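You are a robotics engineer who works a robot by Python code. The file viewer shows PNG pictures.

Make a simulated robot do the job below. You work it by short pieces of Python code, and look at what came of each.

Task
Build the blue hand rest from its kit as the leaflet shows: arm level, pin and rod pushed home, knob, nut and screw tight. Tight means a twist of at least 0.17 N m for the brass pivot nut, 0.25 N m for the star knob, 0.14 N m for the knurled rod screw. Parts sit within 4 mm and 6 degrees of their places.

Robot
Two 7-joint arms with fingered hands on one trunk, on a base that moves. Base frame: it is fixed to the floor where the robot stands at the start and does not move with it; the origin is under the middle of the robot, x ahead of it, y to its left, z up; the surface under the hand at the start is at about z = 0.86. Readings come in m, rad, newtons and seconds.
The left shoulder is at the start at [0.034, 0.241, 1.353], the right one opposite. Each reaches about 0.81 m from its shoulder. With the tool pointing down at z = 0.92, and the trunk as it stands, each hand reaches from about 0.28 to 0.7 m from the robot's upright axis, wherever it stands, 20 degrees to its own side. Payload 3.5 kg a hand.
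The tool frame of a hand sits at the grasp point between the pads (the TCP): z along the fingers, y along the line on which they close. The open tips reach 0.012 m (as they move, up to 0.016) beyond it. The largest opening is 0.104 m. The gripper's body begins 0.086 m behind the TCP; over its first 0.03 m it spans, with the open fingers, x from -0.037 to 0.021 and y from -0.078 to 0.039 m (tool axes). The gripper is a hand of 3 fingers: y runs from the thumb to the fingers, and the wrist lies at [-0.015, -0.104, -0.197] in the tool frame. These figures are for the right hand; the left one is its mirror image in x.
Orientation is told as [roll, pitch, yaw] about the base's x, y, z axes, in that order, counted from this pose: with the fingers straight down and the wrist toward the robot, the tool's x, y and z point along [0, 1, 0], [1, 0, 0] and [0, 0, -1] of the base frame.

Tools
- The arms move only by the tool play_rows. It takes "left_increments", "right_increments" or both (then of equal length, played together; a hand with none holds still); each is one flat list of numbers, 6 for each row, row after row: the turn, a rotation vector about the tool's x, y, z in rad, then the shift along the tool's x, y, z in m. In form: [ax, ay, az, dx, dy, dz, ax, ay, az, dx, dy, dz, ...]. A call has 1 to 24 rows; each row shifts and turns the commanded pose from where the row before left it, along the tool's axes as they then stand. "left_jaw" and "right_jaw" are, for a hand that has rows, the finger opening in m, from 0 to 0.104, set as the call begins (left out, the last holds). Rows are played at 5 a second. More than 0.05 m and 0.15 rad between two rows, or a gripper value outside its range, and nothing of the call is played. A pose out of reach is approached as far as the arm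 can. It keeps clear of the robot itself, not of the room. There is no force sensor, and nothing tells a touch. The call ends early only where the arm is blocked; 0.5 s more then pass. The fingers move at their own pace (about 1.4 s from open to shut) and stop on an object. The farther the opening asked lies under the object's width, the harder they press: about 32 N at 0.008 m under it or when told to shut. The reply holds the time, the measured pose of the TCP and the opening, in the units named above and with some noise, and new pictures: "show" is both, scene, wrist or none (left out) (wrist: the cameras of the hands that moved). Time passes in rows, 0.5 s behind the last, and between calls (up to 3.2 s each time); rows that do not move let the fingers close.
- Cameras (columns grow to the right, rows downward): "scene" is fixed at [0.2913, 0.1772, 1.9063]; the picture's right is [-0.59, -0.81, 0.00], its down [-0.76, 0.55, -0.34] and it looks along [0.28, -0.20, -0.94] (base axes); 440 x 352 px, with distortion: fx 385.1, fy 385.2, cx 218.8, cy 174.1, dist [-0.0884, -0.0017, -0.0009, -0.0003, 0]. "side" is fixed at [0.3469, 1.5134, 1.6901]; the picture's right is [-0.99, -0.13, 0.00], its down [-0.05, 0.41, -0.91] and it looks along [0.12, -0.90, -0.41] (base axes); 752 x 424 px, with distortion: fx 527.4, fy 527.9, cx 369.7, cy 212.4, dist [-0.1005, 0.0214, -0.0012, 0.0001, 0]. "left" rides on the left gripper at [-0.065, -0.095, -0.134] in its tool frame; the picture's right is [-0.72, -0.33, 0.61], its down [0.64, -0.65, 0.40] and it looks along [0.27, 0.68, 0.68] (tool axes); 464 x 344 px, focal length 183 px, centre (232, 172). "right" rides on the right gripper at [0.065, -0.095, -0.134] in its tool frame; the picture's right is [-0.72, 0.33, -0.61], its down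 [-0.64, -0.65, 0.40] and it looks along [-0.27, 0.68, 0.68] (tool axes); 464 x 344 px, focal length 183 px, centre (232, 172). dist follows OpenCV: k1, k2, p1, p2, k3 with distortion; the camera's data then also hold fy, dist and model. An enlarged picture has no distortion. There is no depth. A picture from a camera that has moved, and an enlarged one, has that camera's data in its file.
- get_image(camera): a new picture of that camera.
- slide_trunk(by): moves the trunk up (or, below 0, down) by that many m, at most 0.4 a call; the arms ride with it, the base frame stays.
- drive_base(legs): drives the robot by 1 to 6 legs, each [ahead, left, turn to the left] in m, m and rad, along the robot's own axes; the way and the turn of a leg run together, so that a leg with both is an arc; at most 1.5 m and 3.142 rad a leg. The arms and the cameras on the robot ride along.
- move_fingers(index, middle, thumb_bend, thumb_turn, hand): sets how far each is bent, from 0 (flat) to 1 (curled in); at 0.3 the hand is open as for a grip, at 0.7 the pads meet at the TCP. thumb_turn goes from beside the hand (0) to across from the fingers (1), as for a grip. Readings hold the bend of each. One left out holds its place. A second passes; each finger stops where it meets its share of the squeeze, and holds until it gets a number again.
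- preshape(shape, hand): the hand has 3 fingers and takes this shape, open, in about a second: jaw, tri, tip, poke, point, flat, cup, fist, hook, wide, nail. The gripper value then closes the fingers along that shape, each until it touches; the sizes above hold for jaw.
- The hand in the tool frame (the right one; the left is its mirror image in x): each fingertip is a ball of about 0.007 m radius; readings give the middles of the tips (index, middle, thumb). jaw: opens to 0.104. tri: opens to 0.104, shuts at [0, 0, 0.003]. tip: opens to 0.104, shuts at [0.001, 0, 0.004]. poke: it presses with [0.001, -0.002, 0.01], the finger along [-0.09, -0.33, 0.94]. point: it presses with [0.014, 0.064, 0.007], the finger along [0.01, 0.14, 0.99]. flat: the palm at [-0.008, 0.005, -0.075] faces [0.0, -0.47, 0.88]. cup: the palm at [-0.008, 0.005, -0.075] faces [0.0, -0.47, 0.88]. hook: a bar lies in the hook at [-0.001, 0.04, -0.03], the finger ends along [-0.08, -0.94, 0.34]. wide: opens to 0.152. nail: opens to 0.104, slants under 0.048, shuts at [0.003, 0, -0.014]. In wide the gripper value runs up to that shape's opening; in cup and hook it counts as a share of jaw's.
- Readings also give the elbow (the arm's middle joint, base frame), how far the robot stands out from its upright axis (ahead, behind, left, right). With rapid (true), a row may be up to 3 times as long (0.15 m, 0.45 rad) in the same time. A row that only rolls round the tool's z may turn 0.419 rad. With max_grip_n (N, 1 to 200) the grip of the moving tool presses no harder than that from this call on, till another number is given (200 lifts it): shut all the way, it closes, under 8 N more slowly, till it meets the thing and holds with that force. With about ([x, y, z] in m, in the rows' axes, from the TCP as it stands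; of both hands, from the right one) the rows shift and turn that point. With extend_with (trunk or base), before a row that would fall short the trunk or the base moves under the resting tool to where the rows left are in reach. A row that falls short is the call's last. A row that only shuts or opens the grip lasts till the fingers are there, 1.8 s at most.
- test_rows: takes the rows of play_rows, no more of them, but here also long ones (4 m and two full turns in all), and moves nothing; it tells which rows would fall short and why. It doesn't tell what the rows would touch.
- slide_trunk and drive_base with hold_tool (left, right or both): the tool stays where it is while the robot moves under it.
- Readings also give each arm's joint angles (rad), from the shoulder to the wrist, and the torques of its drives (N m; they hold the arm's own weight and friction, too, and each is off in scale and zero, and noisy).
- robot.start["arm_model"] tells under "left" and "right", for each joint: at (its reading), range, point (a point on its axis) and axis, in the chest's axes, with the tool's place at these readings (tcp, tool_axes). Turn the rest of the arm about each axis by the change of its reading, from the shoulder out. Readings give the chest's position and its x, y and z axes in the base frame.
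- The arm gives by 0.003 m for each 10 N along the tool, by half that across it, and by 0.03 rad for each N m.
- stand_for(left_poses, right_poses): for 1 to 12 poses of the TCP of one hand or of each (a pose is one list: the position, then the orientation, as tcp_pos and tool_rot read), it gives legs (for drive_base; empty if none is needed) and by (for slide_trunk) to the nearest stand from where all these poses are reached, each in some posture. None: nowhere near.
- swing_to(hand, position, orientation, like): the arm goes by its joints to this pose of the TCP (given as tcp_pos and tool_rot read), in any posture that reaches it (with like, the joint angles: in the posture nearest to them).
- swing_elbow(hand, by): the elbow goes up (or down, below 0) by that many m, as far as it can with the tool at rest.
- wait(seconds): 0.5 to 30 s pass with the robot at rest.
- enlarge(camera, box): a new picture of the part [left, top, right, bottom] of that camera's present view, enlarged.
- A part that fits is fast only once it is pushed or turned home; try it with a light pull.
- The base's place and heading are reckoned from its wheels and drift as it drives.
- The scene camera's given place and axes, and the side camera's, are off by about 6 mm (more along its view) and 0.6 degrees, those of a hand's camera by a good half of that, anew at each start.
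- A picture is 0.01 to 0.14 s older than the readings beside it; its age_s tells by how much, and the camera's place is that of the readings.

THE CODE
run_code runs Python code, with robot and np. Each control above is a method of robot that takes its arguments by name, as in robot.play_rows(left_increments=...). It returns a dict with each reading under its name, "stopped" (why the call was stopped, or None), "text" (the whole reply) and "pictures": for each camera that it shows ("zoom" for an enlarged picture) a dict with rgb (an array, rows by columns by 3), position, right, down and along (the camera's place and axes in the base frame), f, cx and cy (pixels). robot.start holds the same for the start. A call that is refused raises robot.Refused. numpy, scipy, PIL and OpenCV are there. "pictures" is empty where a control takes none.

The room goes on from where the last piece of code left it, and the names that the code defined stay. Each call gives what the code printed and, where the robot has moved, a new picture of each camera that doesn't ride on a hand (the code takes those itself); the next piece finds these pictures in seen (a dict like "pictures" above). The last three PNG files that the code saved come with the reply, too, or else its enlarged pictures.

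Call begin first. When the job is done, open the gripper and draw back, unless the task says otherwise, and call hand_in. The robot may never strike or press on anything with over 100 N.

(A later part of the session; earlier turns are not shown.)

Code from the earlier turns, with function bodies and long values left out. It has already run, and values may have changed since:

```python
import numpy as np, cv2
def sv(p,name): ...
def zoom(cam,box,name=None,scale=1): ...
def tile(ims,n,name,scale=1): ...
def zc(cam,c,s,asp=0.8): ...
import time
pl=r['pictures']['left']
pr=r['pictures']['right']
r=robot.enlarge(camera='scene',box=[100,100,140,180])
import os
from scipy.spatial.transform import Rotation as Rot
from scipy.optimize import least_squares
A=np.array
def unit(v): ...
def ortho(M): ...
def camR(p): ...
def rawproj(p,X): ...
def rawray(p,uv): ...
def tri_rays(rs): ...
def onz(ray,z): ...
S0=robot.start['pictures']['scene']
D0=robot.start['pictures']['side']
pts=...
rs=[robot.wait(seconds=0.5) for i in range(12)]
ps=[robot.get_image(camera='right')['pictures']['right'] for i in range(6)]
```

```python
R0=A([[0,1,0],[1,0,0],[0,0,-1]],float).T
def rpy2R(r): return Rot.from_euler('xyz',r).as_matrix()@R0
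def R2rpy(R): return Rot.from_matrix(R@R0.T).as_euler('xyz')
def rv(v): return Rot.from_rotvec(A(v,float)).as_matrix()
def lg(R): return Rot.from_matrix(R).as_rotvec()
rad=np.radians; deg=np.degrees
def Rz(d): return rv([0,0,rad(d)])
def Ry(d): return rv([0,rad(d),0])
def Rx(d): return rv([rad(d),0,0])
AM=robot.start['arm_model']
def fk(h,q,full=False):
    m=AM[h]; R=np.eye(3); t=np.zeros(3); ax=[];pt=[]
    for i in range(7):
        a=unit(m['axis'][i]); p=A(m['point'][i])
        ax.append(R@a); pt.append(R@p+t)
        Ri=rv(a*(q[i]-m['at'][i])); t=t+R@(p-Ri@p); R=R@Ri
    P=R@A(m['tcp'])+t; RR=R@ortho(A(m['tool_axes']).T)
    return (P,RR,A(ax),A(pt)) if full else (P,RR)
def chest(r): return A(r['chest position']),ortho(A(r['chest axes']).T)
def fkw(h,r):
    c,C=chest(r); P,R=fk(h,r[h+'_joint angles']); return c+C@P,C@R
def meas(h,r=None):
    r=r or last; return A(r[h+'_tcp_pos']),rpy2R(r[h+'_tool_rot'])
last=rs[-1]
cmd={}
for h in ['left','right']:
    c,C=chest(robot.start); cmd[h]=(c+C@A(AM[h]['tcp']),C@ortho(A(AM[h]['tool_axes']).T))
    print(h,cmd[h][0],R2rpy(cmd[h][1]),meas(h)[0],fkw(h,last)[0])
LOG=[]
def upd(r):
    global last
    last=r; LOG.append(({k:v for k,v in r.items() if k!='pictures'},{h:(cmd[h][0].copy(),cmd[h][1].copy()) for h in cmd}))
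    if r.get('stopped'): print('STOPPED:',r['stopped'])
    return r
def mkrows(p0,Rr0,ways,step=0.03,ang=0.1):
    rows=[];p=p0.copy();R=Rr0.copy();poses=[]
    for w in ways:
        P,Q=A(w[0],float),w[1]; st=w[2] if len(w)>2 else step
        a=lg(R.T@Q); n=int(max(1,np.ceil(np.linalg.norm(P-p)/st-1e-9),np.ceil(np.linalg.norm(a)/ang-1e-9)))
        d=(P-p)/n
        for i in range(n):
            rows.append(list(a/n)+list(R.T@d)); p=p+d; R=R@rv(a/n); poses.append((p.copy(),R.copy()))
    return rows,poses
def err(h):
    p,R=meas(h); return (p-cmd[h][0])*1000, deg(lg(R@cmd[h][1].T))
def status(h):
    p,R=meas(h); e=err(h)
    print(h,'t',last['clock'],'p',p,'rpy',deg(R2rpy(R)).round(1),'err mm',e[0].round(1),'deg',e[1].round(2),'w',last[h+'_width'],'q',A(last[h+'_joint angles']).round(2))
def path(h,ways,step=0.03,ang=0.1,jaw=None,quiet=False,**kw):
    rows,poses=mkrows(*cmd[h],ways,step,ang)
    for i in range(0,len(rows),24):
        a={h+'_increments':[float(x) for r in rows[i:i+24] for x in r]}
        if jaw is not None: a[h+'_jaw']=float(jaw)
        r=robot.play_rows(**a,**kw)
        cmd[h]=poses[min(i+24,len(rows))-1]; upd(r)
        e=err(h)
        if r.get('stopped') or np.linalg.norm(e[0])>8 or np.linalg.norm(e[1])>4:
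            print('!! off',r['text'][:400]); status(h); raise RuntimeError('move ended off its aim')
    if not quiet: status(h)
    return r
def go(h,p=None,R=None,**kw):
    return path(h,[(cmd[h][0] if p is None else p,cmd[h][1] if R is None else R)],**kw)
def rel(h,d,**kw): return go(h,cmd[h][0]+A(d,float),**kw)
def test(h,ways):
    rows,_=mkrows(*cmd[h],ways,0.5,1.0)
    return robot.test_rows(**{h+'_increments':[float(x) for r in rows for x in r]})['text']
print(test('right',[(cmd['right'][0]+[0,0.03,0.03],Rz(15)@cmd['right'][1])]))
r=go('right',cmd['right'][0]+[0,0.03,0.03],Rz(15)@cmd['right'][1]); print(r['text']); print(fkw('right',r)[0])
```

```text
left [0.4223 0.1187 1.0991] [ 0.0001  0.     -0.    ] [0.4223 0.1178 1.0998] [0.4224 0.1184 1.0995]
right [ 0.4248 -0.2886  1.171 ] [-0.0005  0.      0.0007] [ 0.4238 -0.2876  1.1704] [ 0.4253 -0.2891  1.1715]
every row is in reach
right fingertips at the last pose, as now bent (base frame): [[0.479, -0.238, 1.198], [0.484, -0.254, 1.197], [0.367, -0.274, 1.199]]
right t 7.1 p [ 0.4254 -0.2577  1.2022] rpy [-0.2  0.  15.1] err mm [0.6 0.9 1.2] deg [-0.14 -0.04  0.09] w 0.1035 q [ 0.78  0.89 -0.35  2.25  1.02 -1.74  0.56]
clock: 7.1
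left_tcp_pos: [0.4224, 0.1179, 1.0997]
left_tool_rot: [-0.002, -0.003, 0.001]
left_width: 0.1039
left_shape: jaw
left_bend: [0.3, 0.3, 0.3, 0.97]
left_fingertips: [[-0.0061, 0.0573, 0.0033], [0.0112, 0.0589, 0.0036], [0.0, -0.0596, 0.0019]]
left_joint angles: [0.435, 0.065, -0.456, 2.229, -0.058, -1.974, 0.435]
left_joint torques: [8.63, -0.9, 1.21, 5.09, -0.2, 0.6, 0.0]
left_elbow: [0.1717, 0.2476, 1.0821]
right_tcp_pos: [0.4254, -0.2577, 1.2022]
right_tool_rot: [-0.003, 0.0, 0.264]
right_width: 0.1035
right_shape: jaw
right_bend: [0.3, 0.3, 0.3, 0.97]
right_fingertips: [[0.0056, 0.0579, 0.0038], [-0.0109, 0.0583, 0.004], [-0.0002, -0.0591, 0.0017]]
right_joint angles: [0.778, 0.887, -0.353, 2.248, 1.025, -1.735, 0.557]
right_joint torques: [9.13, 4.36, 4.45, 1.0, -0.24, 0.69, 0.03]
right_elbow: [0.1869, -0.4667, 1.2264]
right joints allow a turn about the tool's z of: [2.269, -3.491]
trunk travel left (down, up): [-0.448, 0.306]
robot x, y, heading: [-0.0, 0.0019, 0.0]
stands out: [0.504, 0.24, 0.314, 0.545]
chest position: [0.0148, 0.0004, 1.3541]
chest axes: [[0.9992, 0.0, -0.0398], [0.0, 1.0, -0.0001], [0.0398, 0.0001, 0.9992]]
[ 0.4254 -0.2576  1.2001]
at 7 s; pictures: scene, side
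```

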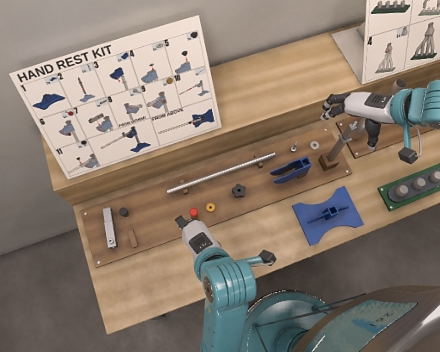

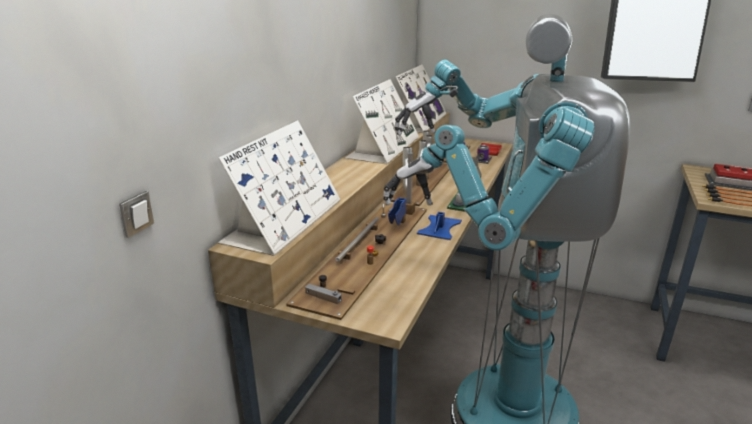

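```python
HE={}
for h in ['left','right']:
    p=robot.get_image(camera=h)['pictures'][h]; P,R=meas(h)
    HE[h]=(R.T@(p['position']-P),R.T@camR(p)); print(h,HE[h],p['f'])
HE0={h:(HE[h][0].copy(),HE[h][1].copy()) for h in HE}
FIX0={'scene':(A(S0['position']),camR(S0)),'side':(A(D0['position']),camR(D0))}
FIX=dict(FIX0); BASEP={'scene':S0,'side':D0}
FS={'scene':1.,'side':1.,'left':1.,'right':1.}
SIZE={'scene':(440,352),'side':(752,424),'left':(464,344),'right':(464,344)}
def toolpose(h): return cmd[h]
def campose(cam):
    if cam in FIX: return FIX[cam]
    P,R=toolpose(cam); return P+R@HE[cam][0],R@HE[cam][1]
def basepix(cam,X):
    o,R=campose(cam)
    p=dict(BASEP[cam]) if cam in FIX else dict(f=183.2,cx=232.,cy=172.)
    p.update(position=o,right=R[:,0],down=R[:,1],along=R[:,2])
    return rawproj(p,X),float((A(X)-o)@R[:,2]),p['f']
def mkview(cam,p):
    o,R=campose(cam)
    v=dict(cam=cam,rgb=p['rgb'],o=o.copy(),R=R.copy(),f=p['f']*FS[cam],f0=p['f'],cx=p['cx'],cy=p['cy'],k=len(LOG),ro=A(p['position']),rR=camR(p))
    if cam not in FIX: v['tool']=tuple(x.copy() for x in toolpose(cam)); v['mtool']=meas(cam)
    return v
def look(cam,X,size=0.06,maxz=8):
    uv,d,f=basepix(cam,X); W,H=SIZE[cam]
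    if d<0.02 or not(0<uv[0]<W and 0<uv[1]<H): return None
    hh=min(max(size*f/d,H/maxz),H); ww=hh*W/H
    l=np.clip(uv[0]-ww/2,0,W-ww); t=np.clip(uv[1]-hh/2,0,H-hh)
    box=[int(round(x)) for x in (l,t,l+ww,t+hh)]
    return mkview(cam,robot.enlarge(camera=cam,box=box)['pictures']['zoom'])
def full(cam): return mkview(cam,robot.get_image(camera=cam)['pictures'][cam])
def proj(v,X):
    q=(A(X,float)-v['o'])@v['R']; return np.stack([v['cx']+v['f']*q[...,0]/q[...,2],v['cy']+v['f']*q[...,1]/q[...,2]],-1)
def ray(v,uv): return v['o'],unit(v['R']@A([(uv[0]-v['cx'])/v['f'],(uv[1]-v['cy'])/v['f'],1]))
def tri(*obs): return tri_rays([ray(v,uv) for v,uv in obs])
def draw(v,lines=(),pts=(),scale=1,ticks=True,label=None,gain=1.0):
    im=v['rgb']
    if gain!=1: im=(255*(im/255.)**(1/gain)).astype(np.uint8)
    im=cv2.resize(im,None,fx=scale,fy=scale,interpolation=cv2.INTER_CUBIC) if scale!=1 else im.copy()
    im=np.ascontiguousarray(im)
    for L in lines:
        col=(0,255,0)
        if isinstance(L,tuple): L,col=L
        u=np.clip((proj(v,L)*scale-0.5)*16,-1e6,1e6).round().astype(np.int32)
        cv2.polylines(im,[u.reshape(-1,1,2)],False,col,1,cv2.LINE_AA,4)
    for X in pts:
        u=(proj(v,X) if len(X)==3 else A(X))*scale-0.5
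        if np.all(np.abs(u)<1e4): cv2.drawMarker(im,(int(round(u[0])),int(round(u[1]))),(255,0,255),cv2.MARKER_CROSS,7,1)
    if ticks:
        H,W=v['rgb'].shape[:2]
        for x in range(0,W,50):
            cv2.line(im,(int(x*scale),0),(int(x*scale),6),(255,255,0),1)
            if x%100==0 and x: cv2.putText(im,str(x),(int(x*scale)-12,18),0,0.38,(255,255,0),1,cv2.LINE_AA)
        for y in range(0,H,50):
            cv2.line(im,(0,int(y*scale)),(6,int(y*scale)),(255,255,0),1)
            if y%100==0 and y: cv2.putText(im,str(y),(8,int(y*scale)+4),0,0.38,(255,255,0),1,cv2.LINE_AA)
    if label: cv2.putText(im,str(label),(4,im.shape[0]-6),0,0.5,(0,255,255),1,cv2.LINE_AA)
    return im
LM={'washer':A([0.5088,-0.3281,0.87]),'knob':A([0.5204,-0.0611,0.8794]),'nut':A([0.5286,0.0291,0.8669]),
'rBR':onz(rawray(S0,(350.5,167.5)),.868),'rTR':onz(rawray(S0,(325,129.5)),.868),'rTL':onz(rawray(S0,(84.5,213)),.868),'rBL':onz(rawray(S0,(97.5,263)),.868),'sock':A([0.3205,-0.2293,0.8998])}
t=time.time()
V={}
for cam in ['scene','side','left','right']:
    for k,X in LM.items():
        v=look(cam,X,0.07)
        if v: V[cam,k]=v
print(time.time()-t,len(V))
tile([draw(v,pts=[LM[k[1]]],label=k) for k,v in V.items() if k[0]=='scene'],4,'a.png')
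tile([draw(v,pts=[LM[k[1]]],label=k,scale=0.6) for k,v in V.items() if k[0]=='side'],4,'b.png')
tile([draw(v,pts=[LM[k[1]]],label=k) for k,v in V.items() if k[0] in HE],4,'c.png')
```

```text
left (array([-0.0652, -0.0945, -0.1339]), array([[-0.718 ,  0.6414,  0.2704],
       [-0.3282, -0.6545,  0.6811],
       [ 0.6138,  0.4003,  0.6805]])) 183.2
right (array([ 0.0658, -0.0974, -0.1327]), array([[-0.718 , -0.6424, -0.2679],
       [ 0.3276, -0.6515,  0.6843],
       [-0.6141,  0.4036,  0.6782]])) 183.2
17.254557847976685 28
at 7 s; pictures: a.png, b.png, c.png
```

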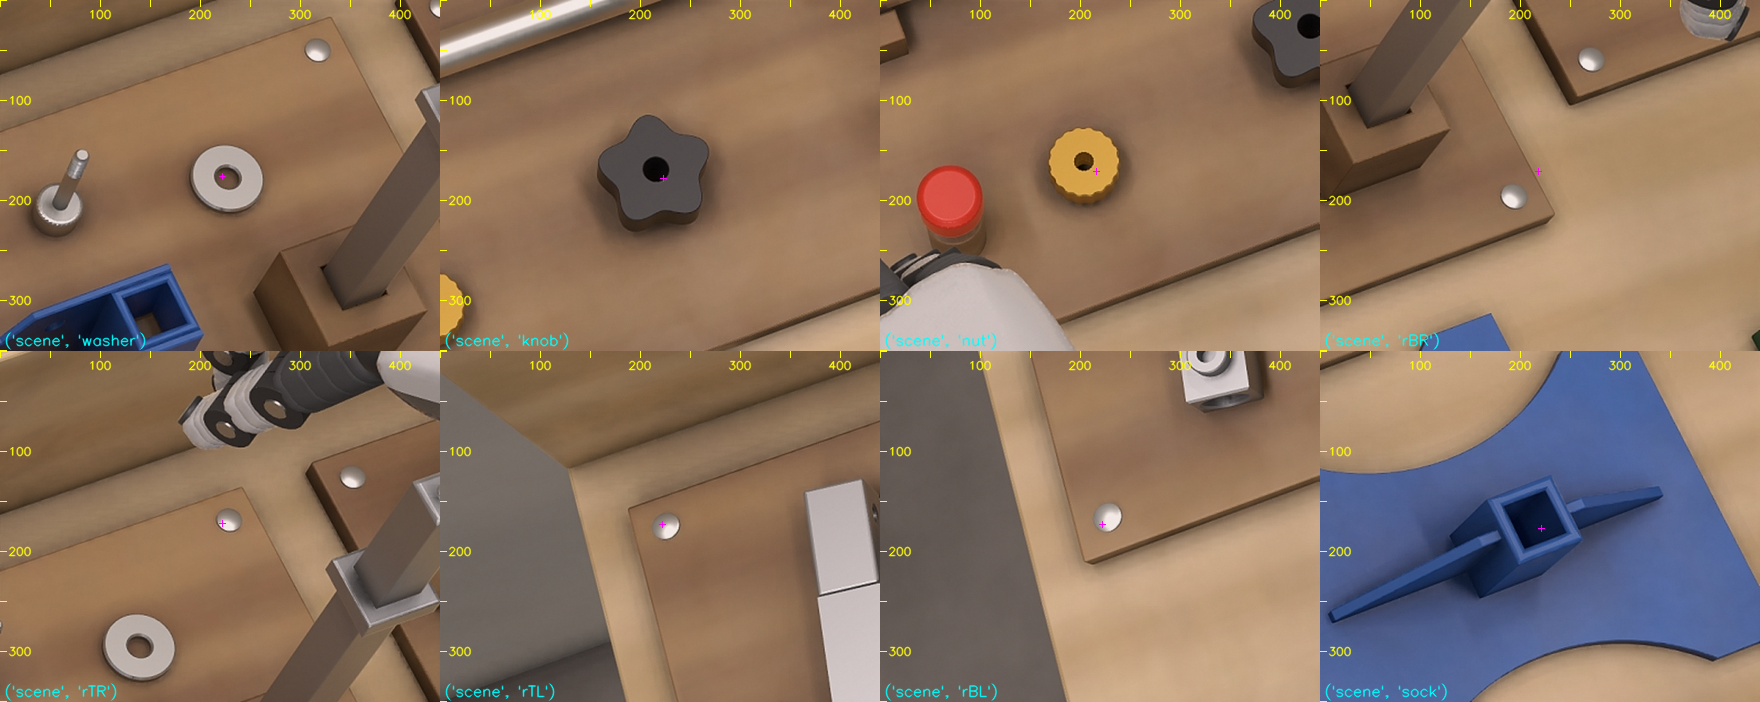

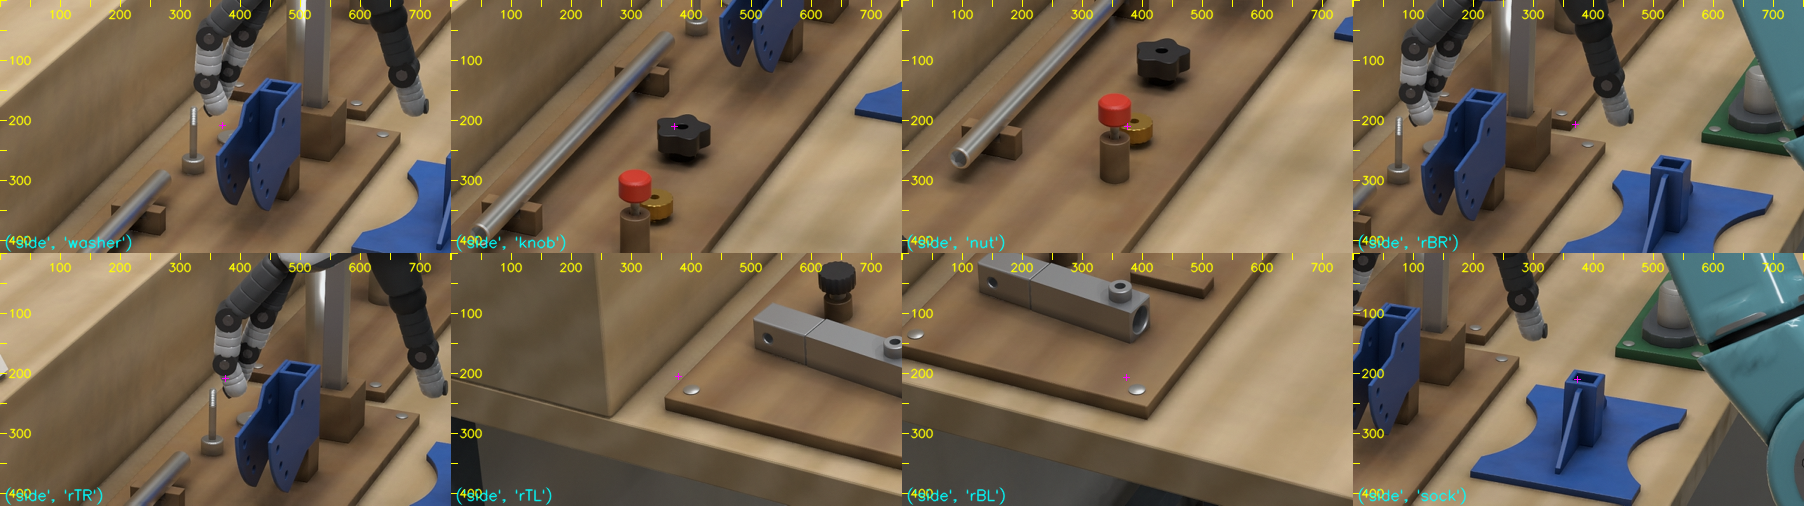

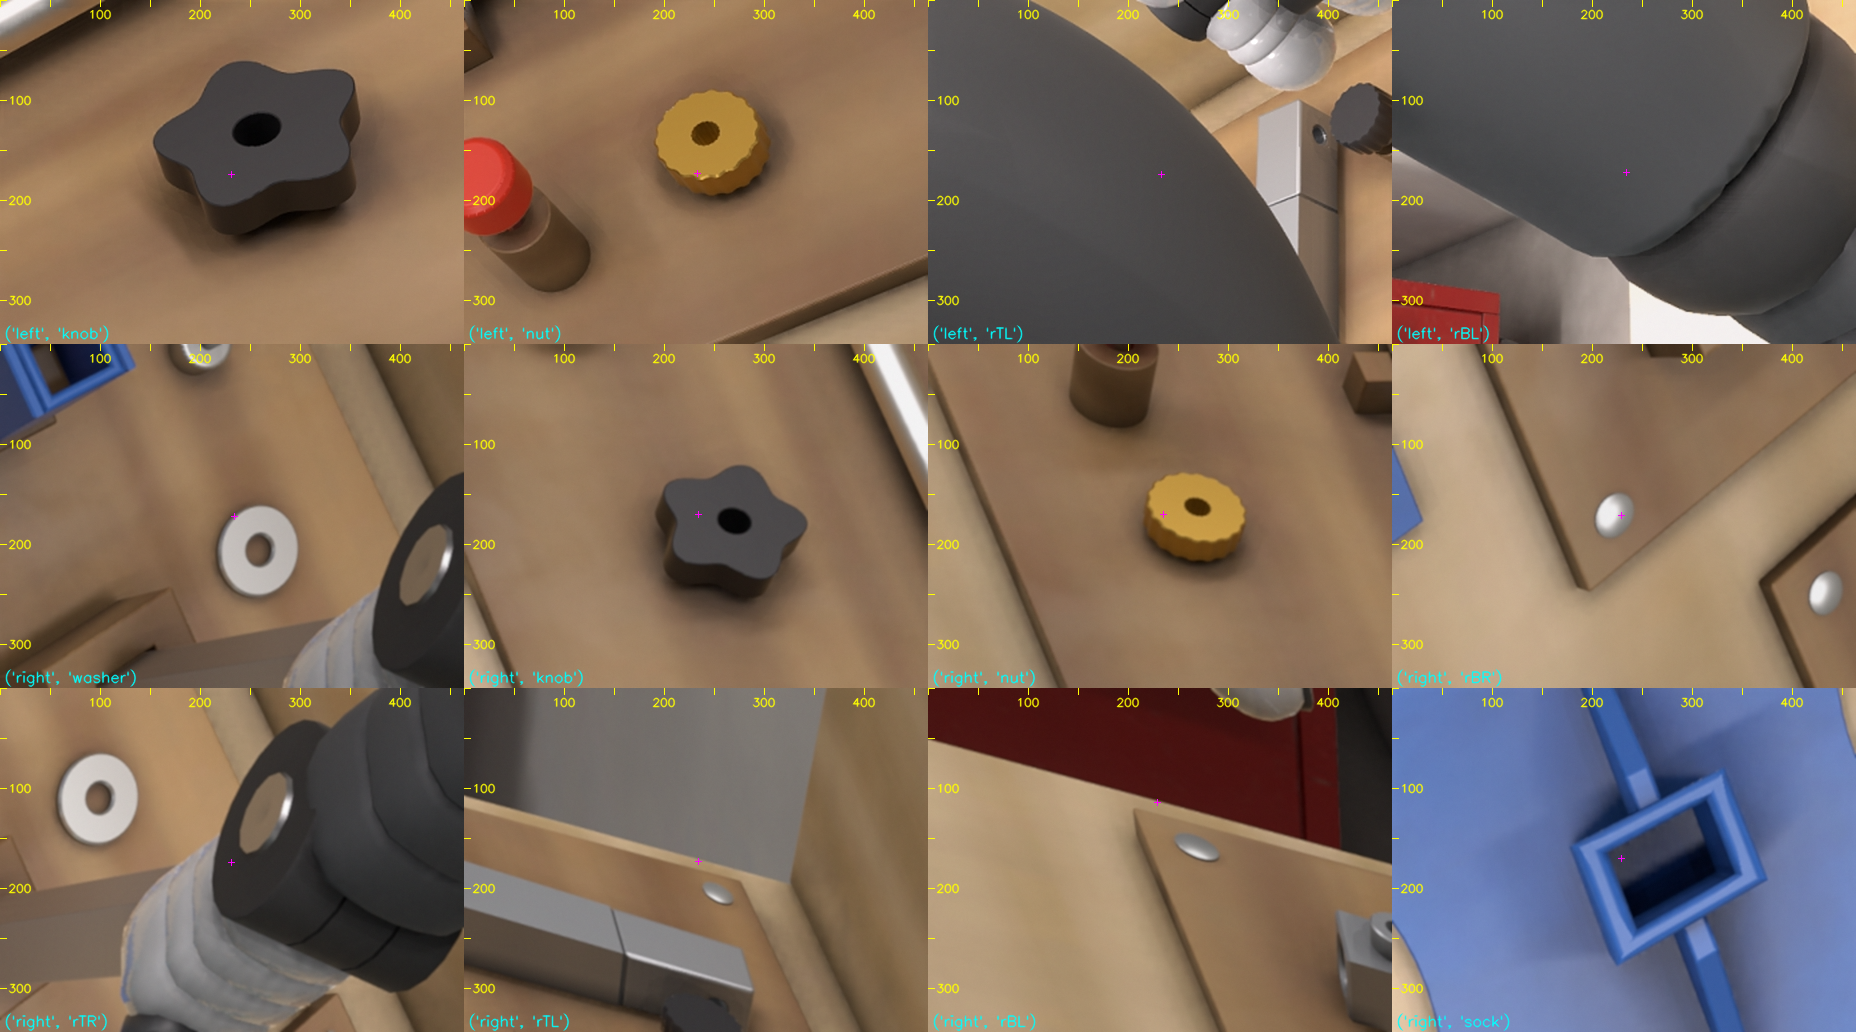

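```python
from scipy.ndimage import map_coordinates, gaussian_filter
def frame(n):
    n=unit(n); a=np.cross(n,[0,0,1] if abs(n[2])<0.9 else [1,0,0]); a=unit(a); return a,np.cross(n,a)
def circ(c,r,n=(0,0,1),N=48,close=True,a0=0,a1=360):
    a,b=frame(n); t=np.linspace(rad(a0),rad(a1),N+1 if close else N,endpoint=close)
    return A(c)+r*(np.outer(np.cos(t),a)+np.outer(np.sin(t),b))
def smooth(v,s=0.8):
    key='sm%.1f'%s
    if key not in v: v[key]=gaussian_filter(v['rgb'].astype(np.float32),(s,s,0))
    return v[key]
def samp(im,uv):
    sh=uv.shape[:-1]; u=uv.reshape(-1,2)-0.5
    if im.ndim==2: return map_coordinates(im,[u[:,1],u[:,0]],order=1,mode='nearest').reshape(sh)
    return np.stack([map_coordinates(im[...,c],[u[:,1],u[:,0]],order=1,mode='nearest') for c in range(3)],-1).reshape(sh+(3,))
def findcirc(v,c,r,n=(0,0,1),w=(1,1,1),search=45):
    # w: colour weights, positive where the inside is higher
    g=smooth(v)@A(w,float)/np.abs(w).sum()
    P=proj(v,circ(c,r,n,40,False)); c0=proj(v,c)
    T=np.roll(P,-1,0)-np.roll(P,1,0); Nn=np.stack([T[:,1],-T[:,0]],1); Nn/=np.linalg.norm(Nn,axis=1)[:,None]
    if np.sum(Nn*(P-c0))<0: Nn=-Nn
    def score(offs,d):
        a=samp(g,offs[:,None]+(P-d*Nn)[None]); b=samp(g,offs[:,None]+(P+d*Nn)[None]); return np.clip(a-b,-25,25).mean(1)
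    s=np.arange(-search,search+1,1.5); offs=np.stack(np.meshgrid(s,s),-1).reshape(-1,2)
    sc=score(offs,2.0); off=offs[sc.argmax()]; dr=0
    ts=np.arange(-3,3.01,0.25)
    for it in range(3):
        Q=(P+off+dr*Nn)[:,None]+ts[None,:,None]*Nn[:,None]
        gr=samp(g,Q-0.7*Nn[:,None])-samp(g,Q+0.7*Nn[:,None])
        wgt=np.clip(gr-0.6*gr.max(1,keepdims=True),0,None)+1e-9; t=(wgt*ts).sum(1)/wgt.sum(1); ok=np.clip(gr.max(1),0,8)/8
        M=np.c_[Nn,np.ones(len(P))]
        x=least_squares(lambda x:(M@x-t)*ok,np.zeros(3),loss='soft_l1',f_scale=0.3).x; off=off+x[:2]; dr+=x[2]
    rms=np.sqrt(np.average((M@x-t)**2,weights=ok+1e-6))
    rp=np.linalg.norm(P-c0,axis=1).mean()
    return c0+off,dict(score=float(sc.max()),rms=float(rms),r=r*(rp+dr)/rp,off=off)
LC={'washer':(0.0143,(1,1,1)),'knob':(0.0048,(-1,-1,-1)),'nut':(0.0036,(-1,-1,0)),'rBR':(0.005,(0,0,1)),'rTR':(0.005,(0,0,1)),'rTL':(0.005,(0,0,1)),'rBL':(0.005,(0,0,1))}
LM['rBR']=onz(ray(V['scene','rBR'],(194,196)),0.868)
ims=[]
for (cam,k),v in V.items():
    if k not in LC: continue
    uv,i=findcirc(v,LM[k],LC[k][0],w=LC[k][1]); print(cam,k,uv.round(1),round(i['score'],1),round(i['rms'],2),round(i['r']*1000,2))
```

```text
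scene washer [227.7 177.4] 14.6 0.63 13.12
scene knob [216.  169.4] 25.0 0.05 4.62
scene nut [203.9 161.4] 25.0 0.08 3.4
scene rBR [194.  196.3] 25.0 0.2 4.58
scene rTR [228.9 170.2] 19.4 0.29 4.16
scene rTL [226.  175.6] 24.8 0.33 4.55
scene rBL [227.8 166.2] 25.0 0.2 4.62
side washer [347.9 166.8] 14.1 1.76 15.91
side knob [385.2 211.3] 25.0 0.17 4.27
side nut [387.6 202. ] 24.1 0.67 3.2
side rBR [347.5 188.1] 25.0 0.37 4.55
side rTR [404.4 216.7] 17.8 1.36 3.87
side rTL [401.  228.1] 22.1 0.62 4.51
side rBL [391.4 227.7] 24.7 0.33 4.52
left knob [256.6 129.7] 25.0 0.28 4.57
left nut [241.5 133.5] 25.0 0.14 3.42
left rTL [280.8 127.7] 3.9 1.53 4.67
left rBL [281.  214.7] 2.3 1.51 6.81
right washer [260.  205.8] 11.6 0.21 13.12
right knob [270.5 177.1] 25.0 0.17 4.42
right nut [269.6 163. ] 25.0 0.17 3.27
right rBR [222.9 170.9] 24.6 0.22 4.66
right rTR [251.6 147.5] 15.0 1.21 4.97
right rTL [254.  204.8] 25.0 0.44 4.91
right rBL [268.6 158.5] 22.7 0.48 4.85
at 7 s; pictures: none, as the robot has not moved
```

```python
LC={'washer':(0.0131,(1,1,1)),'knob':(0.0045,(-1,-1,-1)),'nut':(0.0034,(-1,-1,0)),'rBR':(0.0046,(0,0,1)),'rTR':(0.0046,(0,0,1)),'rTL':(0.0046,(0,0,1)),'rBL':(0.0046,(0,0,1))}
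OBS=[]
def good(k,i): return i['rms']<0.5 and i['score']>(10 if k=='washer' else 17) and abs(i['r']/LC[k][0]-1)<0.12
for (cam,k),v in V.items():
    if k not in LC: continue
    uv,i=findcirc(v,LM[k],LC[k][0],w=LC[k][1])
    if good(k,i): OBS.append((v,k,uv))
for k in LC:
    o=[(v,uv) for v,kk,uv in OBS if kk==k]
    if len(o)>1: LM[k],e=tri(*o); print(k,LM[k],e)
def collect(cam,keys=None,size=0.06,maxd=0.7):
    n=[]
    for k in (keys or LC):
        if cam in HE and np.linalg.norm(LM[k]-campose(cam)[0])>maxd: continue
        v=look(cam,LM[k],size)
        if v is None: continue
        uv,i=findcirc(v,LM[k],LC[k][0],w=LC[k][1],search=60)
        if good(k,i): OBS.append((v,k,uv)); n.append(k)
    print(cam,n)
def pose(p,yaw=0,pitch=0,roll=0): return A(p,float),rpy2R(rad([roll,pitch,yaw]))
for ps in [((0.45,0.25,1.10),10,0,0),((0.48,0.36,1.08),40,0,0),((0.45,0.42,1.08),0,0,0)]:
    go('left',*pose(*ps)); collect('left')
```

```text
knob [ 0.5227 -0.0665  0.88  ] [5.74, 7.77, 5.32, 4.59]
nut [0.5346 0.026  0.8707] [5.15, 4.99, 1.8]
rBR [ 0.3935 -0.3585  0.8795] [9.08, 10.34, 7.73]
rTL [0.7262 0.3243 0.8593] [3.87, 6.92, 5.66]
rBL [0.586  0.3632 0.8589] [3.15, 6.64, 5.02]
left t 8.6 p [0.4481 0.2528 1.1028] rpy [-0.1 -0.3  9.9] err mm [-1.9  2.8  2.8] deg [-0.01 -0.29 -0.09] w 0.1039 q [ 0.42  0.35 -0.18  2.21  0.2  -1.9   0.47]
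left ['nut', 'rTL', 'rBL']
left t 10.2 p [0.4815 0.3609 1.0784] rpy [-0.1  0.3 40.2] err mm [ 1.5  0.9 -1.6] deg [-0.27  0.23  0.22] w 0.1039 q [ 0.45  0.37 -0.06  1.96 -0.03 -1.86  0.68]
left ['rTL', 'rBL']
left t 12.1 p [0.4498 0.4196 1.0807] rpy [-0.1 -0.1 -0.1] err mm [-0.2 -0.4  0.7] deg [-0.06 -0.11 -0.11] w 0.1039 q [ 0.24  0.64  0.25  1.95  0.68 -1.58  0.03]
left ['rTL', 'rBL']
at 12 s; pictures: scene, side, 098_zoom.png, 100_zoom.png, 101_zoom.png
```

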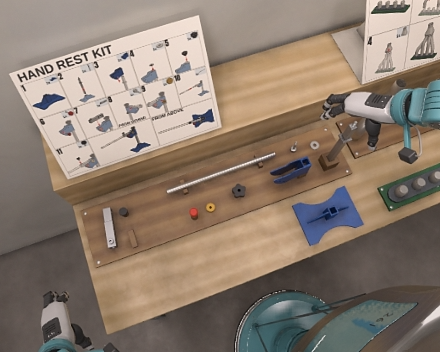

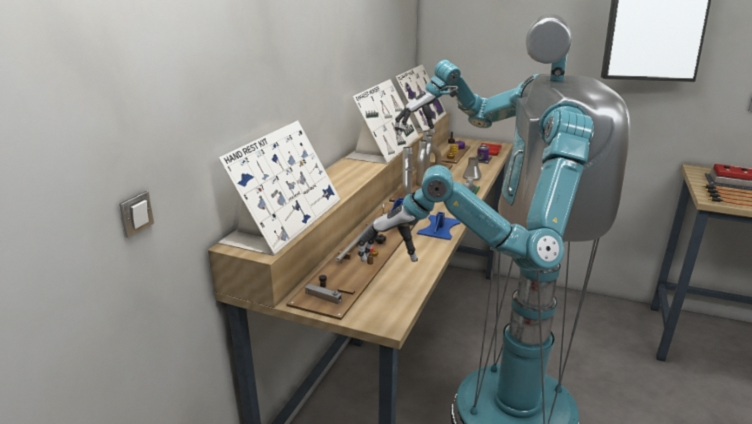

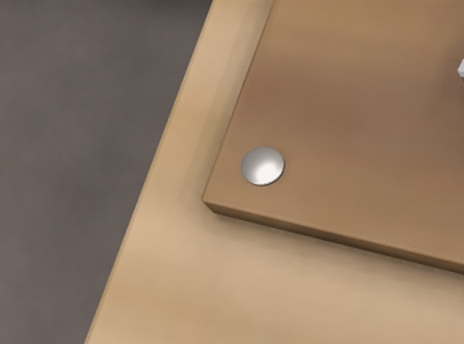

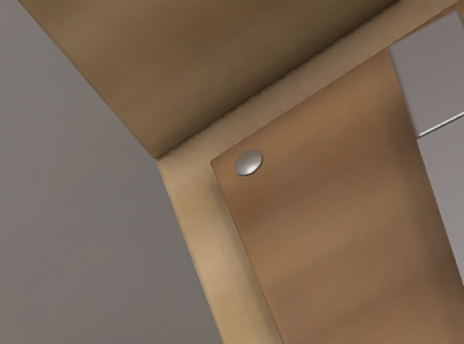

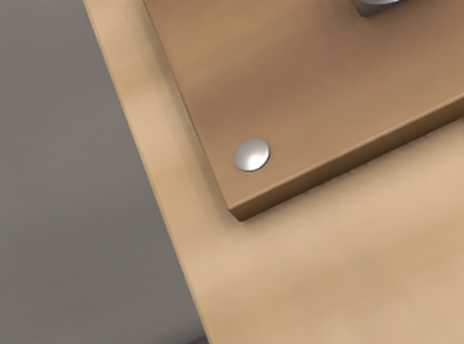

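```python
collect('scene',size=0.07); collect('side',size=0.07)
for ps in [((0.42,-0.12,1.20),0,0,0),((0.42,-0.05,1.12),-20,0,0),((0.42,0.0,1.08),-50,0,0),((0.42,-0.02,1.08),10,0,0),((0.45,-0.05,1.08),45,0,0),((0.42,-0.10,1.12),10,-25,0),((0.42,-0.08,1.12),-15,0,25),((0.40,-0.18,1.18),-30,15,0),((0.38,-0.24,1.18),-25,0,-15)]:
    print(test('right',[pose(*ps)]).split('\n')[0])
    go('right',*pose(*ps)); robot.wait(seconds=0.5); collect('right')
sv(np.zeros((4,4,3),np.uint8),'a.png')
```

```text
scene ['knob', 'nut', 'rBR', 'rTR', 'rTL', 'rBL']
side ['knob', 'rBL']
every row is in reach
right t 13.6 p [ 0.4191 -0.1202  1.2014] rpy [-0.1  0.1  0. ] err mm [-0.9 -0.2  1.4] deg [-0.06  0.11  0.  ] w 0.1035 q [ 1.31  0.61 -1.07  2.25  0.89 -1.9   1.33]
right ['knob', 'nut', 'rBR']
every row is in reach
right t 15.4 p [ 0.4211 -0.0504  1.1187] rpy [  0.    0.1 -20.3] err mm [ 1.1 -0.4 -1.3] deg [ 0.02  0.05 -0.34] w 0.1035 q [ 1.48  0.32 -1.58  2.03  0.85 -1.86  1.97]
right ['knob', 'nut', 'rBR']
every row is in reach
right t 17.6 p [0.4206 0.0003 1.0806] rpy [ -0.1   0.1 -50.1] err mm [0.6 0.3 0.6] deg [-0.03  0.12 -0.08] w 0.1035 q [ 1.58 -0.03 -1.79  1.61  1.16 -1.88  2.5 ]
right ['knob', 'nut']
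every row is in reach
right t 20.6 p [ 0.4203 -0.0188  1.0795] rpy [ 0.1 -0.3 10.1] err mm [ 0.3  1.2 -0.5] deg [ 0.12 -0.33  0.08] w 0.1035 q [ 1.71  0.34 -1.94  2.06  0.81 -1.28  1.76]
right ['knob', 'nut', 'rTR', 'rTL', 'rBL']
every row is in reach
right t 23.0 p [ 0.4515 -0.0493  1.0801] rpy [ 0.  -0.3 45.1] err mm [1.5 0.7 0.1] deg [ 0.2  -0.2   0.09] w 0.1035 q [ 1.85  0.53 -2.11  1.94  1.03 -0.62  0.96]
right ['knob', 'nut', 'rTL', 'rBL']
every row is in reach
right t 25.4 p [ 0.4188 -0.1005  1.1206] rpy [  0.4 -25.3   9.9] err mm [-1.2 -0.5  0.6] deg [ 0.41 -0.26  0.08] w 0.1035 q [ 1.55  0.71 -1.95  2.45  0.12 -1.51  1.8 ]
right ['knob', 'nut', 'rTL']
every row is in reach
right t 27.7 p [ 0.4193 -0.0815  1.1186] rpy [ 25.    0.2 -15.1] err mm [-0.7 -1.5 -1.4] deg [ 0.08  0.16 -0.13] w 0.1035 q [ 1.48  0.75 -1.67  2.33  0.62 -1.36  2.12]
right ['knob', 'nut', 'rBR', 'rTR', 'rTL', 'rBL']
every row is in reach
right t 29.8 p [ 0.3982 -0.1797  1.1795] rpy [  0.3  15.1 -30. ] err mm [-1.8  0.3 -0.5] deg [ 0.35 -0.06 -0.11] w 0.1035 q [ 1.73  0.79 -1.56  2.16  1.33 -1.72  1.86]
right ['knob', 'nut', 'rBR']
every row is in reach
right t 31.5 p [ 0.3823 -0.2405  1.1804] rpy [-14.8  -0.2 -25.1] err mm [ 2.3 -0.5  0.4] deg [ 0.07 -0.22 -0.1 ] w 0.1035 q [ 1.96  0.79 -1.88  2.35  1.18 -1.82  1.85]
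right ['knob', 'rBR']
at 32 s; pictures: scene, side
```

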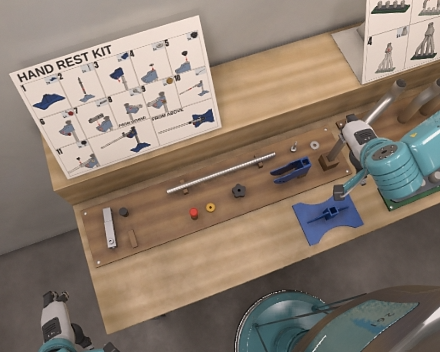

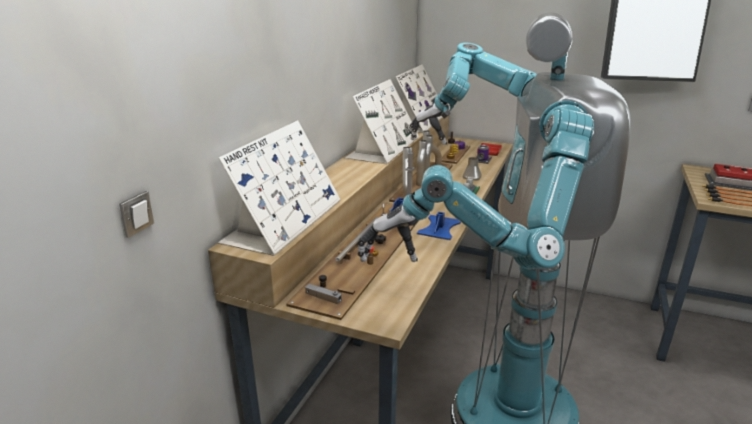

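```python
go('right',*pose((0.36,-0.40,1.30),-10))
for ps in [((0.45,0.2,1.12),0,0,0),((0.42,0.08,1.10),20,0,0),((0.42,-0.02,1.10),45,0,0),((0.42,-0.02,1.08),-10,0,0),((0.45,0.02,1.08),-45,0,0),((0.42,0.0,1.12),-10,-25,0),((0.42,0.02,1.12),15,0,-25),((0.40,-0.10,1.16),-25,15,0),((0.40,-0.12,1.16),-15,0,15),((0.45,0.3,1.12),0,0,0)]:
    t=test('left',[pose(*ps)]).split('\n')[0]
    if 'every row is in reach' not in t: print(t); continue
    go('left',*pose(*ps)); robot.wait(seconds=0.5); collect('left')
go('left',*pose((0.42,0.45,1.25),20))
vs=[look('side',LM[k],0.07) for k in LC]
tile([draw(v,pts=[LM[k]],label=k,scale=0.6) for v,k in zip(vs,LC)],3,'a.png')
```

```text
right t 33.8 p [ 0.3622 -0.3989  1.3015] rpy [  0.3  -0.1 -10. ] err mm [2.2 1.1 1.5] deg [ 0.32 -0.17  0.03] w 0.1035 q [ 2.21  1.59 -1.61  2.23  1.44 -1.57  0.79]
left t 35.9 p [0.4502 0.2025 1.1211] rpy [ 0.1 -0.1  0.1] err mm [0.2 2.5 1.1] deg [ 0.06 -0.06  0.06] w 0.1039 q [ 0.52  0.33 -0.3   2.2   0.28 -1.92  0.46]
left ['nut', 'rTL']
left t 37.8 p [0.4184 0.0807 1.1003] rpy [ 0.1 -0.3 20.2] err mm [-1.6  0.7  0.3] deg [ 0.17 -0.3   0.23] w 0.1039 q [ 1.14  0.39 -1.31  2.1   0.55 -2.01  1.71]
left ['nut']
left t 39.7 p [ 0.4161 -0.0179  1.1009] rpy [-0.2 -0.1 45.1] err mm [-3.9  2.1  0.9] deg [-0.08 -0.16  0.15] w 0.1039 q [ 1.47 -0.05 -1.63  1.61  0.99 -2.02  2.37]
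left ['knob', 'nut', 'rTL']
left t 42.5 p [ 0.4182 -0.0186  1.0796] rpy [ 0.2 -0.2 -9.9] err mm [-1.8  1.4 -0.4] deg [ 0.2  -0.21  0.15] w 0.1039 q [ 1.62  0.23 -1.85  1.95  0.81 -1.36  1.72]
left ['knob', 'nut', 'rTL', 'rBL']
left t 44.7 p [0.4509 0.02   1.0814] rpy [  0.2  -0.1 -45. ] err mm [0.9 0.  1.4] deg [ 0.08 -0.24 -0.03] w 0.1039 q [ 1.71  0.48 -1.95  1.89  1.02 -0.75  0.91]
left ['knob', 'nut', 'rBR']
left t 47.3 p [0.4188 0.0002 1.1223] rpy [ -0.1 -25.   -9.8] err mm [-1.2  0.2  2.3] deg [-0.1   0.04  0.15] w 0.1039 q [ 1.47  0.32 -1.84  2.24  0.22 -1.68  1.82]
left ['knob', 'nut', 'rTL', 'rBL']
left t 49.6 p [0.4199 0.021  1.1196] rpy [-25.    0.3  15.1] err mm [-0.1  1.  -0.4] deg [-0.06  0.28  0.13] w 0.1039 q [ 1.33  0.52 -1.54  2.22  0.57 -1.52  2.1 ]
left ['knob', 'nut']
left t 52.5 p [ 0.3987 -0.1007  1.1585] rpy [  0.1  15.3 -25. ] err mm [-1.3 -0.7 -1.5] deg [ 0.23  0.22 -0.07] w 0.1039 q [ 1.6   0.   -1.49  1.58  1.22 -1.49  1.14]
left ['knob', 'rBR', 'rTR']
left t 54.3 p [ 0.399  -0.1209  1.1595] rpy [ 15.   -0.3 -14.9] err mm [-1.  -0.9 -0.5] deg [-0.06 -0.28  0.1 ] w 0.1039 q [ 1.72 -0.22 -1.67  1.58  1.01 -1.66  1.45]
left ['knob', 'nut']
left t 58.2 p [0.4472 0.2999 1.1175] rpy [-0.2 -0.1  0.1] err mm [-2.8 -0.1 -2.5] deg [-0.17 -0.11  0.11] w 0.1039 q [ 1.57  1.26 -1.7   2.18  0.9  -1.09  1.1 ]
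left ['nut', 'rTL', 'rBL']
left t 60.6 p [0.4196 0.4496 1.2525] rpy [-0.2  0.1 19.9] err mm [-0.4 -0.4  2.5] deg [-0.18 -0.   -0.06] w 0.1039 q [ 1.82  1.53 -1.44  2.04  1.25 -1.43  0.85]
at 61 s; pictures: scene, side, a.png
```

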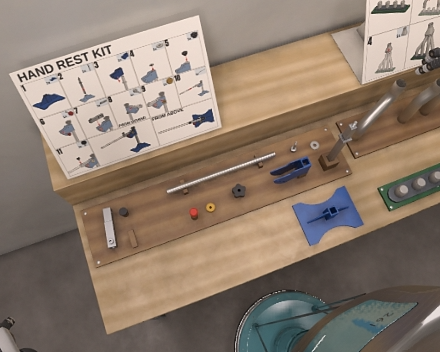

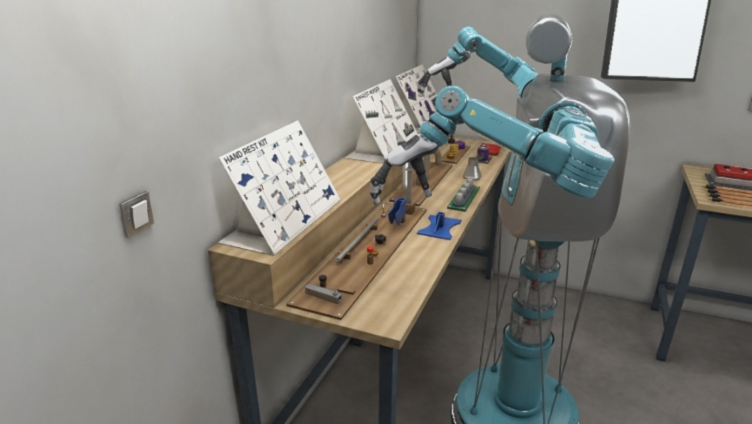

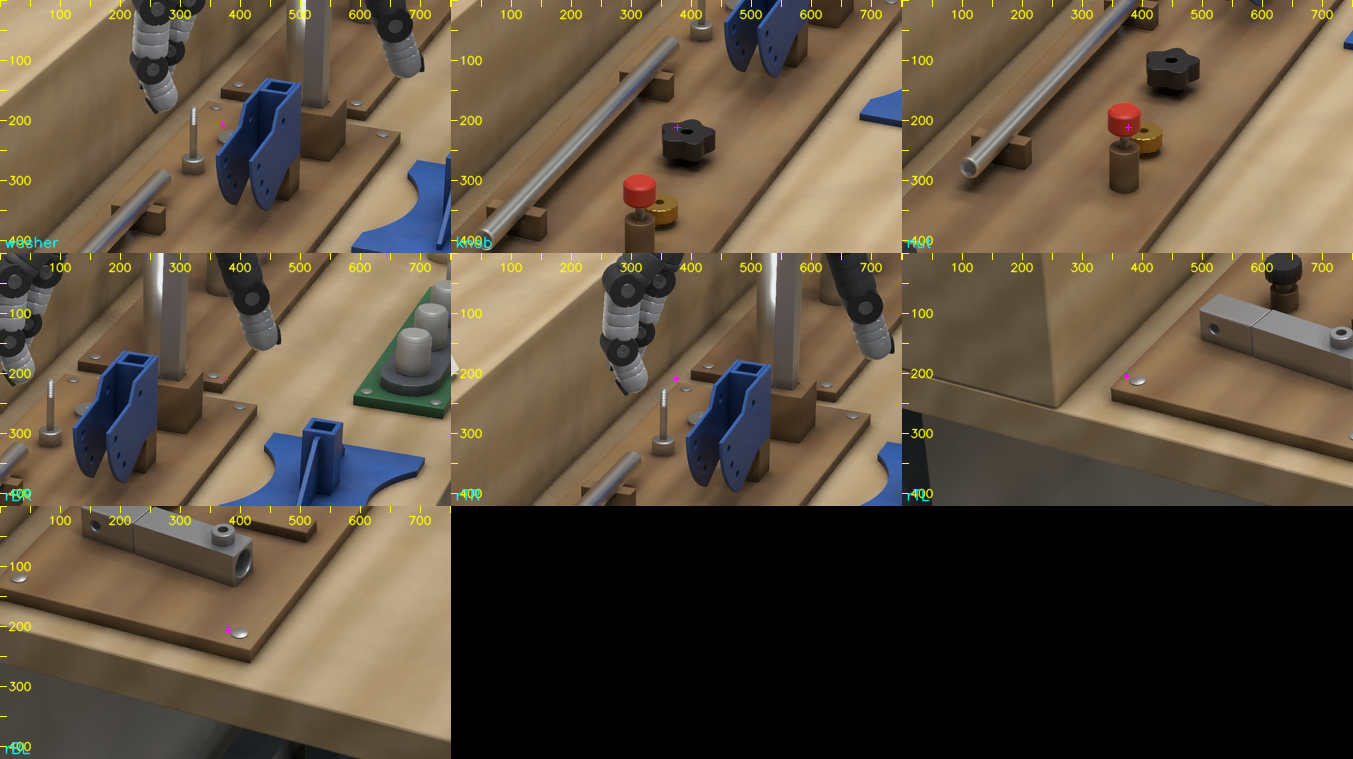

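```python
OBS=[o for o in OBS if o[0]['cam']!='side']
for v,k,uv0 in zip(vs,LC,[None,(394,219),(404,217),(399,258),(391,227),(394,213),(399,213)]):
    if uv0 is None: continue
    X=onz(ray(v,uv0),LM[k][2]); uv,i=findcirc(v,X,LC[k][0],w=LC[k][1],search=5); print(k,uv,i['rms'],i['r']); OBS.append((v,k,uv))
def BA(src,obs,pervar=None,fscale=False,verbose=True):
    keys=sorted({k for v,k,uv in obs}); cams=['scene','side','left','right']
    grp=sorted({(v['cam'],v['k']) for v,k,uv in obs if v['cam'] in HE}) if pervar else []
    def tool(v):
        if src=='cmd': return v['tool']
        if src=='meas': return v['mtool']
        if src=='pic':
            t,Rr=HEN[v['cam']]; R=v['rR']@Rr.T; return v['ro']-R@t,R
    nk=len(keys)
    def unpack(x):
        L={k:LM[k]+x[3*i:3*i+3]*1e-3 for i,k in enumerate(keys)}; c={}
        for i,cam in enumerate(cams):
            y=x[3*nk+7*i:3*nk+7*i+7]; b=FIX0[cam] if cam in FIX0 else HEN[cam]
            c[cam]=(b[0]+y[:3]*1e-3,b[1]@rv(y[3:6]*1e-3),1+y[6]*1e-3)
        g={k:x[3*nk+28+6*i:3*nk+34+6*i] for i,k in enumerate(grp)}
        return L,c,g
    def res(x,det=False):
        L,c,g=unpack(x); out=[]
        for v,k,uv in obs:
            o,R,fs=c[v['cam']]
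            if v['cam'] in HE:
                P,Q=tool(v)
                if pervar: y=g[v['cam'],v['k']]; P=P+y[:3]*1e-3; Q=rv(y[3:]*1e-3)@Q
                o,R=P+Q@o,Q@R
            q=(L[k]-o)@R; f=v['f0']*fs
            e=(A([v['cx']+f*q[0]/q[2],v['cy']+f*q[1]/q[2]])-uv)/f*q[2]*1000
            out.append(e)
        out=A(out)
        if det: return out
        sg=A([0.25 if (pervar or v['cam'] in FIX) else 0.8 for v,k,uv in obs])
        pri=[]
        for i,cam in enumerate(cams):
            y=x[3*nk+7*i:3*nk+7*i+7]; s=1 if cam in FIX else 0.55
            pri+=list(y[:3]/(6*s))+list(y[3:6]/(8*s))+[y[6]/(10 if fscale else 0.01)]
        for k in grp: pri+=list(g[k][:3]/pervar[0])+list(g[k][3:]/pervar[1])
        return np.r_[(out/sg[:,None]).ravel(),pri]
    s=least_squares(res,np.zeros(3*nk+28+6*len(grp)),loss='soft_l1',f_scale=2.0)
    e=res(s.x,True); L,c,g=unpack(s.x)
    if verbose:
        print(src,'cost',round(s.cost,1),{cam:round(float(np.sqrt((e[[v['cam']==cam for v,k,uv in obs]]**2).mean())),2) for cam in cams})
        for i,cam in enumerate(cams): print('  ',cam,s.x[3*nk+7*i:3*nk+7*i+7].round(1))
    return L,c,g,e
Rm=ortho((HE0['right'][1]+np.diag([-1,1,1])@HE0['left'][1]@np.diag([-1,1,1]))/2)
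HEN={'right':(A([0.065,-0.095,-0.134]),Rm),'left':(A([-0.065,-0.095,-0.134]),np.diag([-1,1,1])@Rm@np.diag([-1,1,1]))}
ob=[o for o in OBS if o[1]!='washer']
for src in ['cmd','meas','pic']:
    L,c,g,e=BA(src,ob); 
    print({k:L[k].round(4) for k in L})
L,c,g,e=BA('pic',ob,fscale=True)
```

```text
knob [393.2658 219.5864] 0.18231938702589265 0.004220879968035801
nut [403.4388 217.8636] 0.6440525038075107 0.003166378940885213
rBR [399.3631 256.0735] 0.2896792374706896 0.004603725062869312
rTR [392.0325 228.3366] 0.8661844451465947 0.003282471055671527
rTL [393.1217 212.0817] 0.4935210899313534 0.004614791380505806
rBL [399.5594 211.8681] 0.22608638050901464 0.004561742058341988
cmd cost 143.2 {'scene': 0.07, 'side': 0.11, 'left': 1.22, 'right': 1.33}
   scene [-1.9  0.4  5.1  6.6  5.  -2.5 -0. ]
   side [ 6.  11.  -3.   8.8 -1.5 -2.3 -0. ]
   left [ 0.5  0.2  0.  -0.2 -5.9 -1.7 -0. ]
   right [ 1.7 -3.1 -0.2 -0.2  2.8 -0.8  0. ]
{'knob': array([ 0.5257, -0.0698,  0.8839]), 'nut': array([0.534 , 0.0226, 0.8755]), 'rBL': array([0.5896, 0.3583, 0.8588]), 'rBR': array([ 0.3915, -0.3719,  0.8627]), 'rTL': array([0.7308, 0.3202, 0.8589]), 'rTR': array([ 0.5324, -0.4105,  0.8617])}
meas cost 62.9 {'scene': 0.04, 'side': 0.08, 'left': 0.7, 'right': 0.88}
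   scene [ 1.2  0.7  2.7  3.2  7.1 -3.5 -0. ]
   side [ 3.6 -1.6  0.4  3.5 -2.6 -2.5 -0. ]
   left [ 1.3 -0.9  0.9  1.7 -4.7 -0.6  0. ]
   right [ 1.1 -4.3  0.9  1.1 -0.6  0.   0. ]
{'knob': array([ 0.5239, -0.0686,  0.8837]), 'nut': array([0.532 , 0.0237, 0.876 ]), 'rBL': array([0.5866, 0.3577, 0.8611]), 'rBR': array([ 0.3905, -0.3715,  0.8598]), 'rTL': array([0.7269, 0.3199, 0.8612]), 'rTR': array([ 0.5312, -0.4098,  0.8585])}
pic cost 73.1 {'scene': 0.05, 'side': 0.08, 'left': 0.71, 'right': 0.99}
   scene [-2.4 -2.1  5.   5.2  4.  -2.4 -0. ]
   side [ 4.   4.3 -0.4  6.9 -2.1 -1.7 -0. ]
   left [-0.4 -1.3 -1.1 -0.  -4.9  0.9 -0. ]
   right [ 1.6 -3.8  0.2 -0.4  1.8 -0.5  0. ]
{'knob': array([ 0.5241, -0.0701,  0.8857]), 'nut': array([0.5324, 0.0222, 0.8777]), 'rBL': array([0.5876, 0.357 , 0.8616]), 'rBR': array([ 0.3904, -0.3717,  0.8637]), 'rTL': array([0.7284, 0.3191, 0.8619]), 'rTR': array([ 0.5309, -0.4101,  0.8627])}
pic cost 70.9 {'scene': 0.06, 'side': 0.09, 'left': 0.7, 'right': 0.97}
   scene [-2.  -1.7  2.6  6.   4.4 -2.5 -2.1]
   side [ 4.4  3.3 -0.1  6.4 -2.1 -2.4 -1.1]
   left [ 0.6  0.1  0.1  0.3 -4.1  0.8 -4.6]
   right [ 2.2 -5.4 -1.3 -0.2  1.8 -0.5  5.4]
at 61 s; pictures: none, as the robot has not moved
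```

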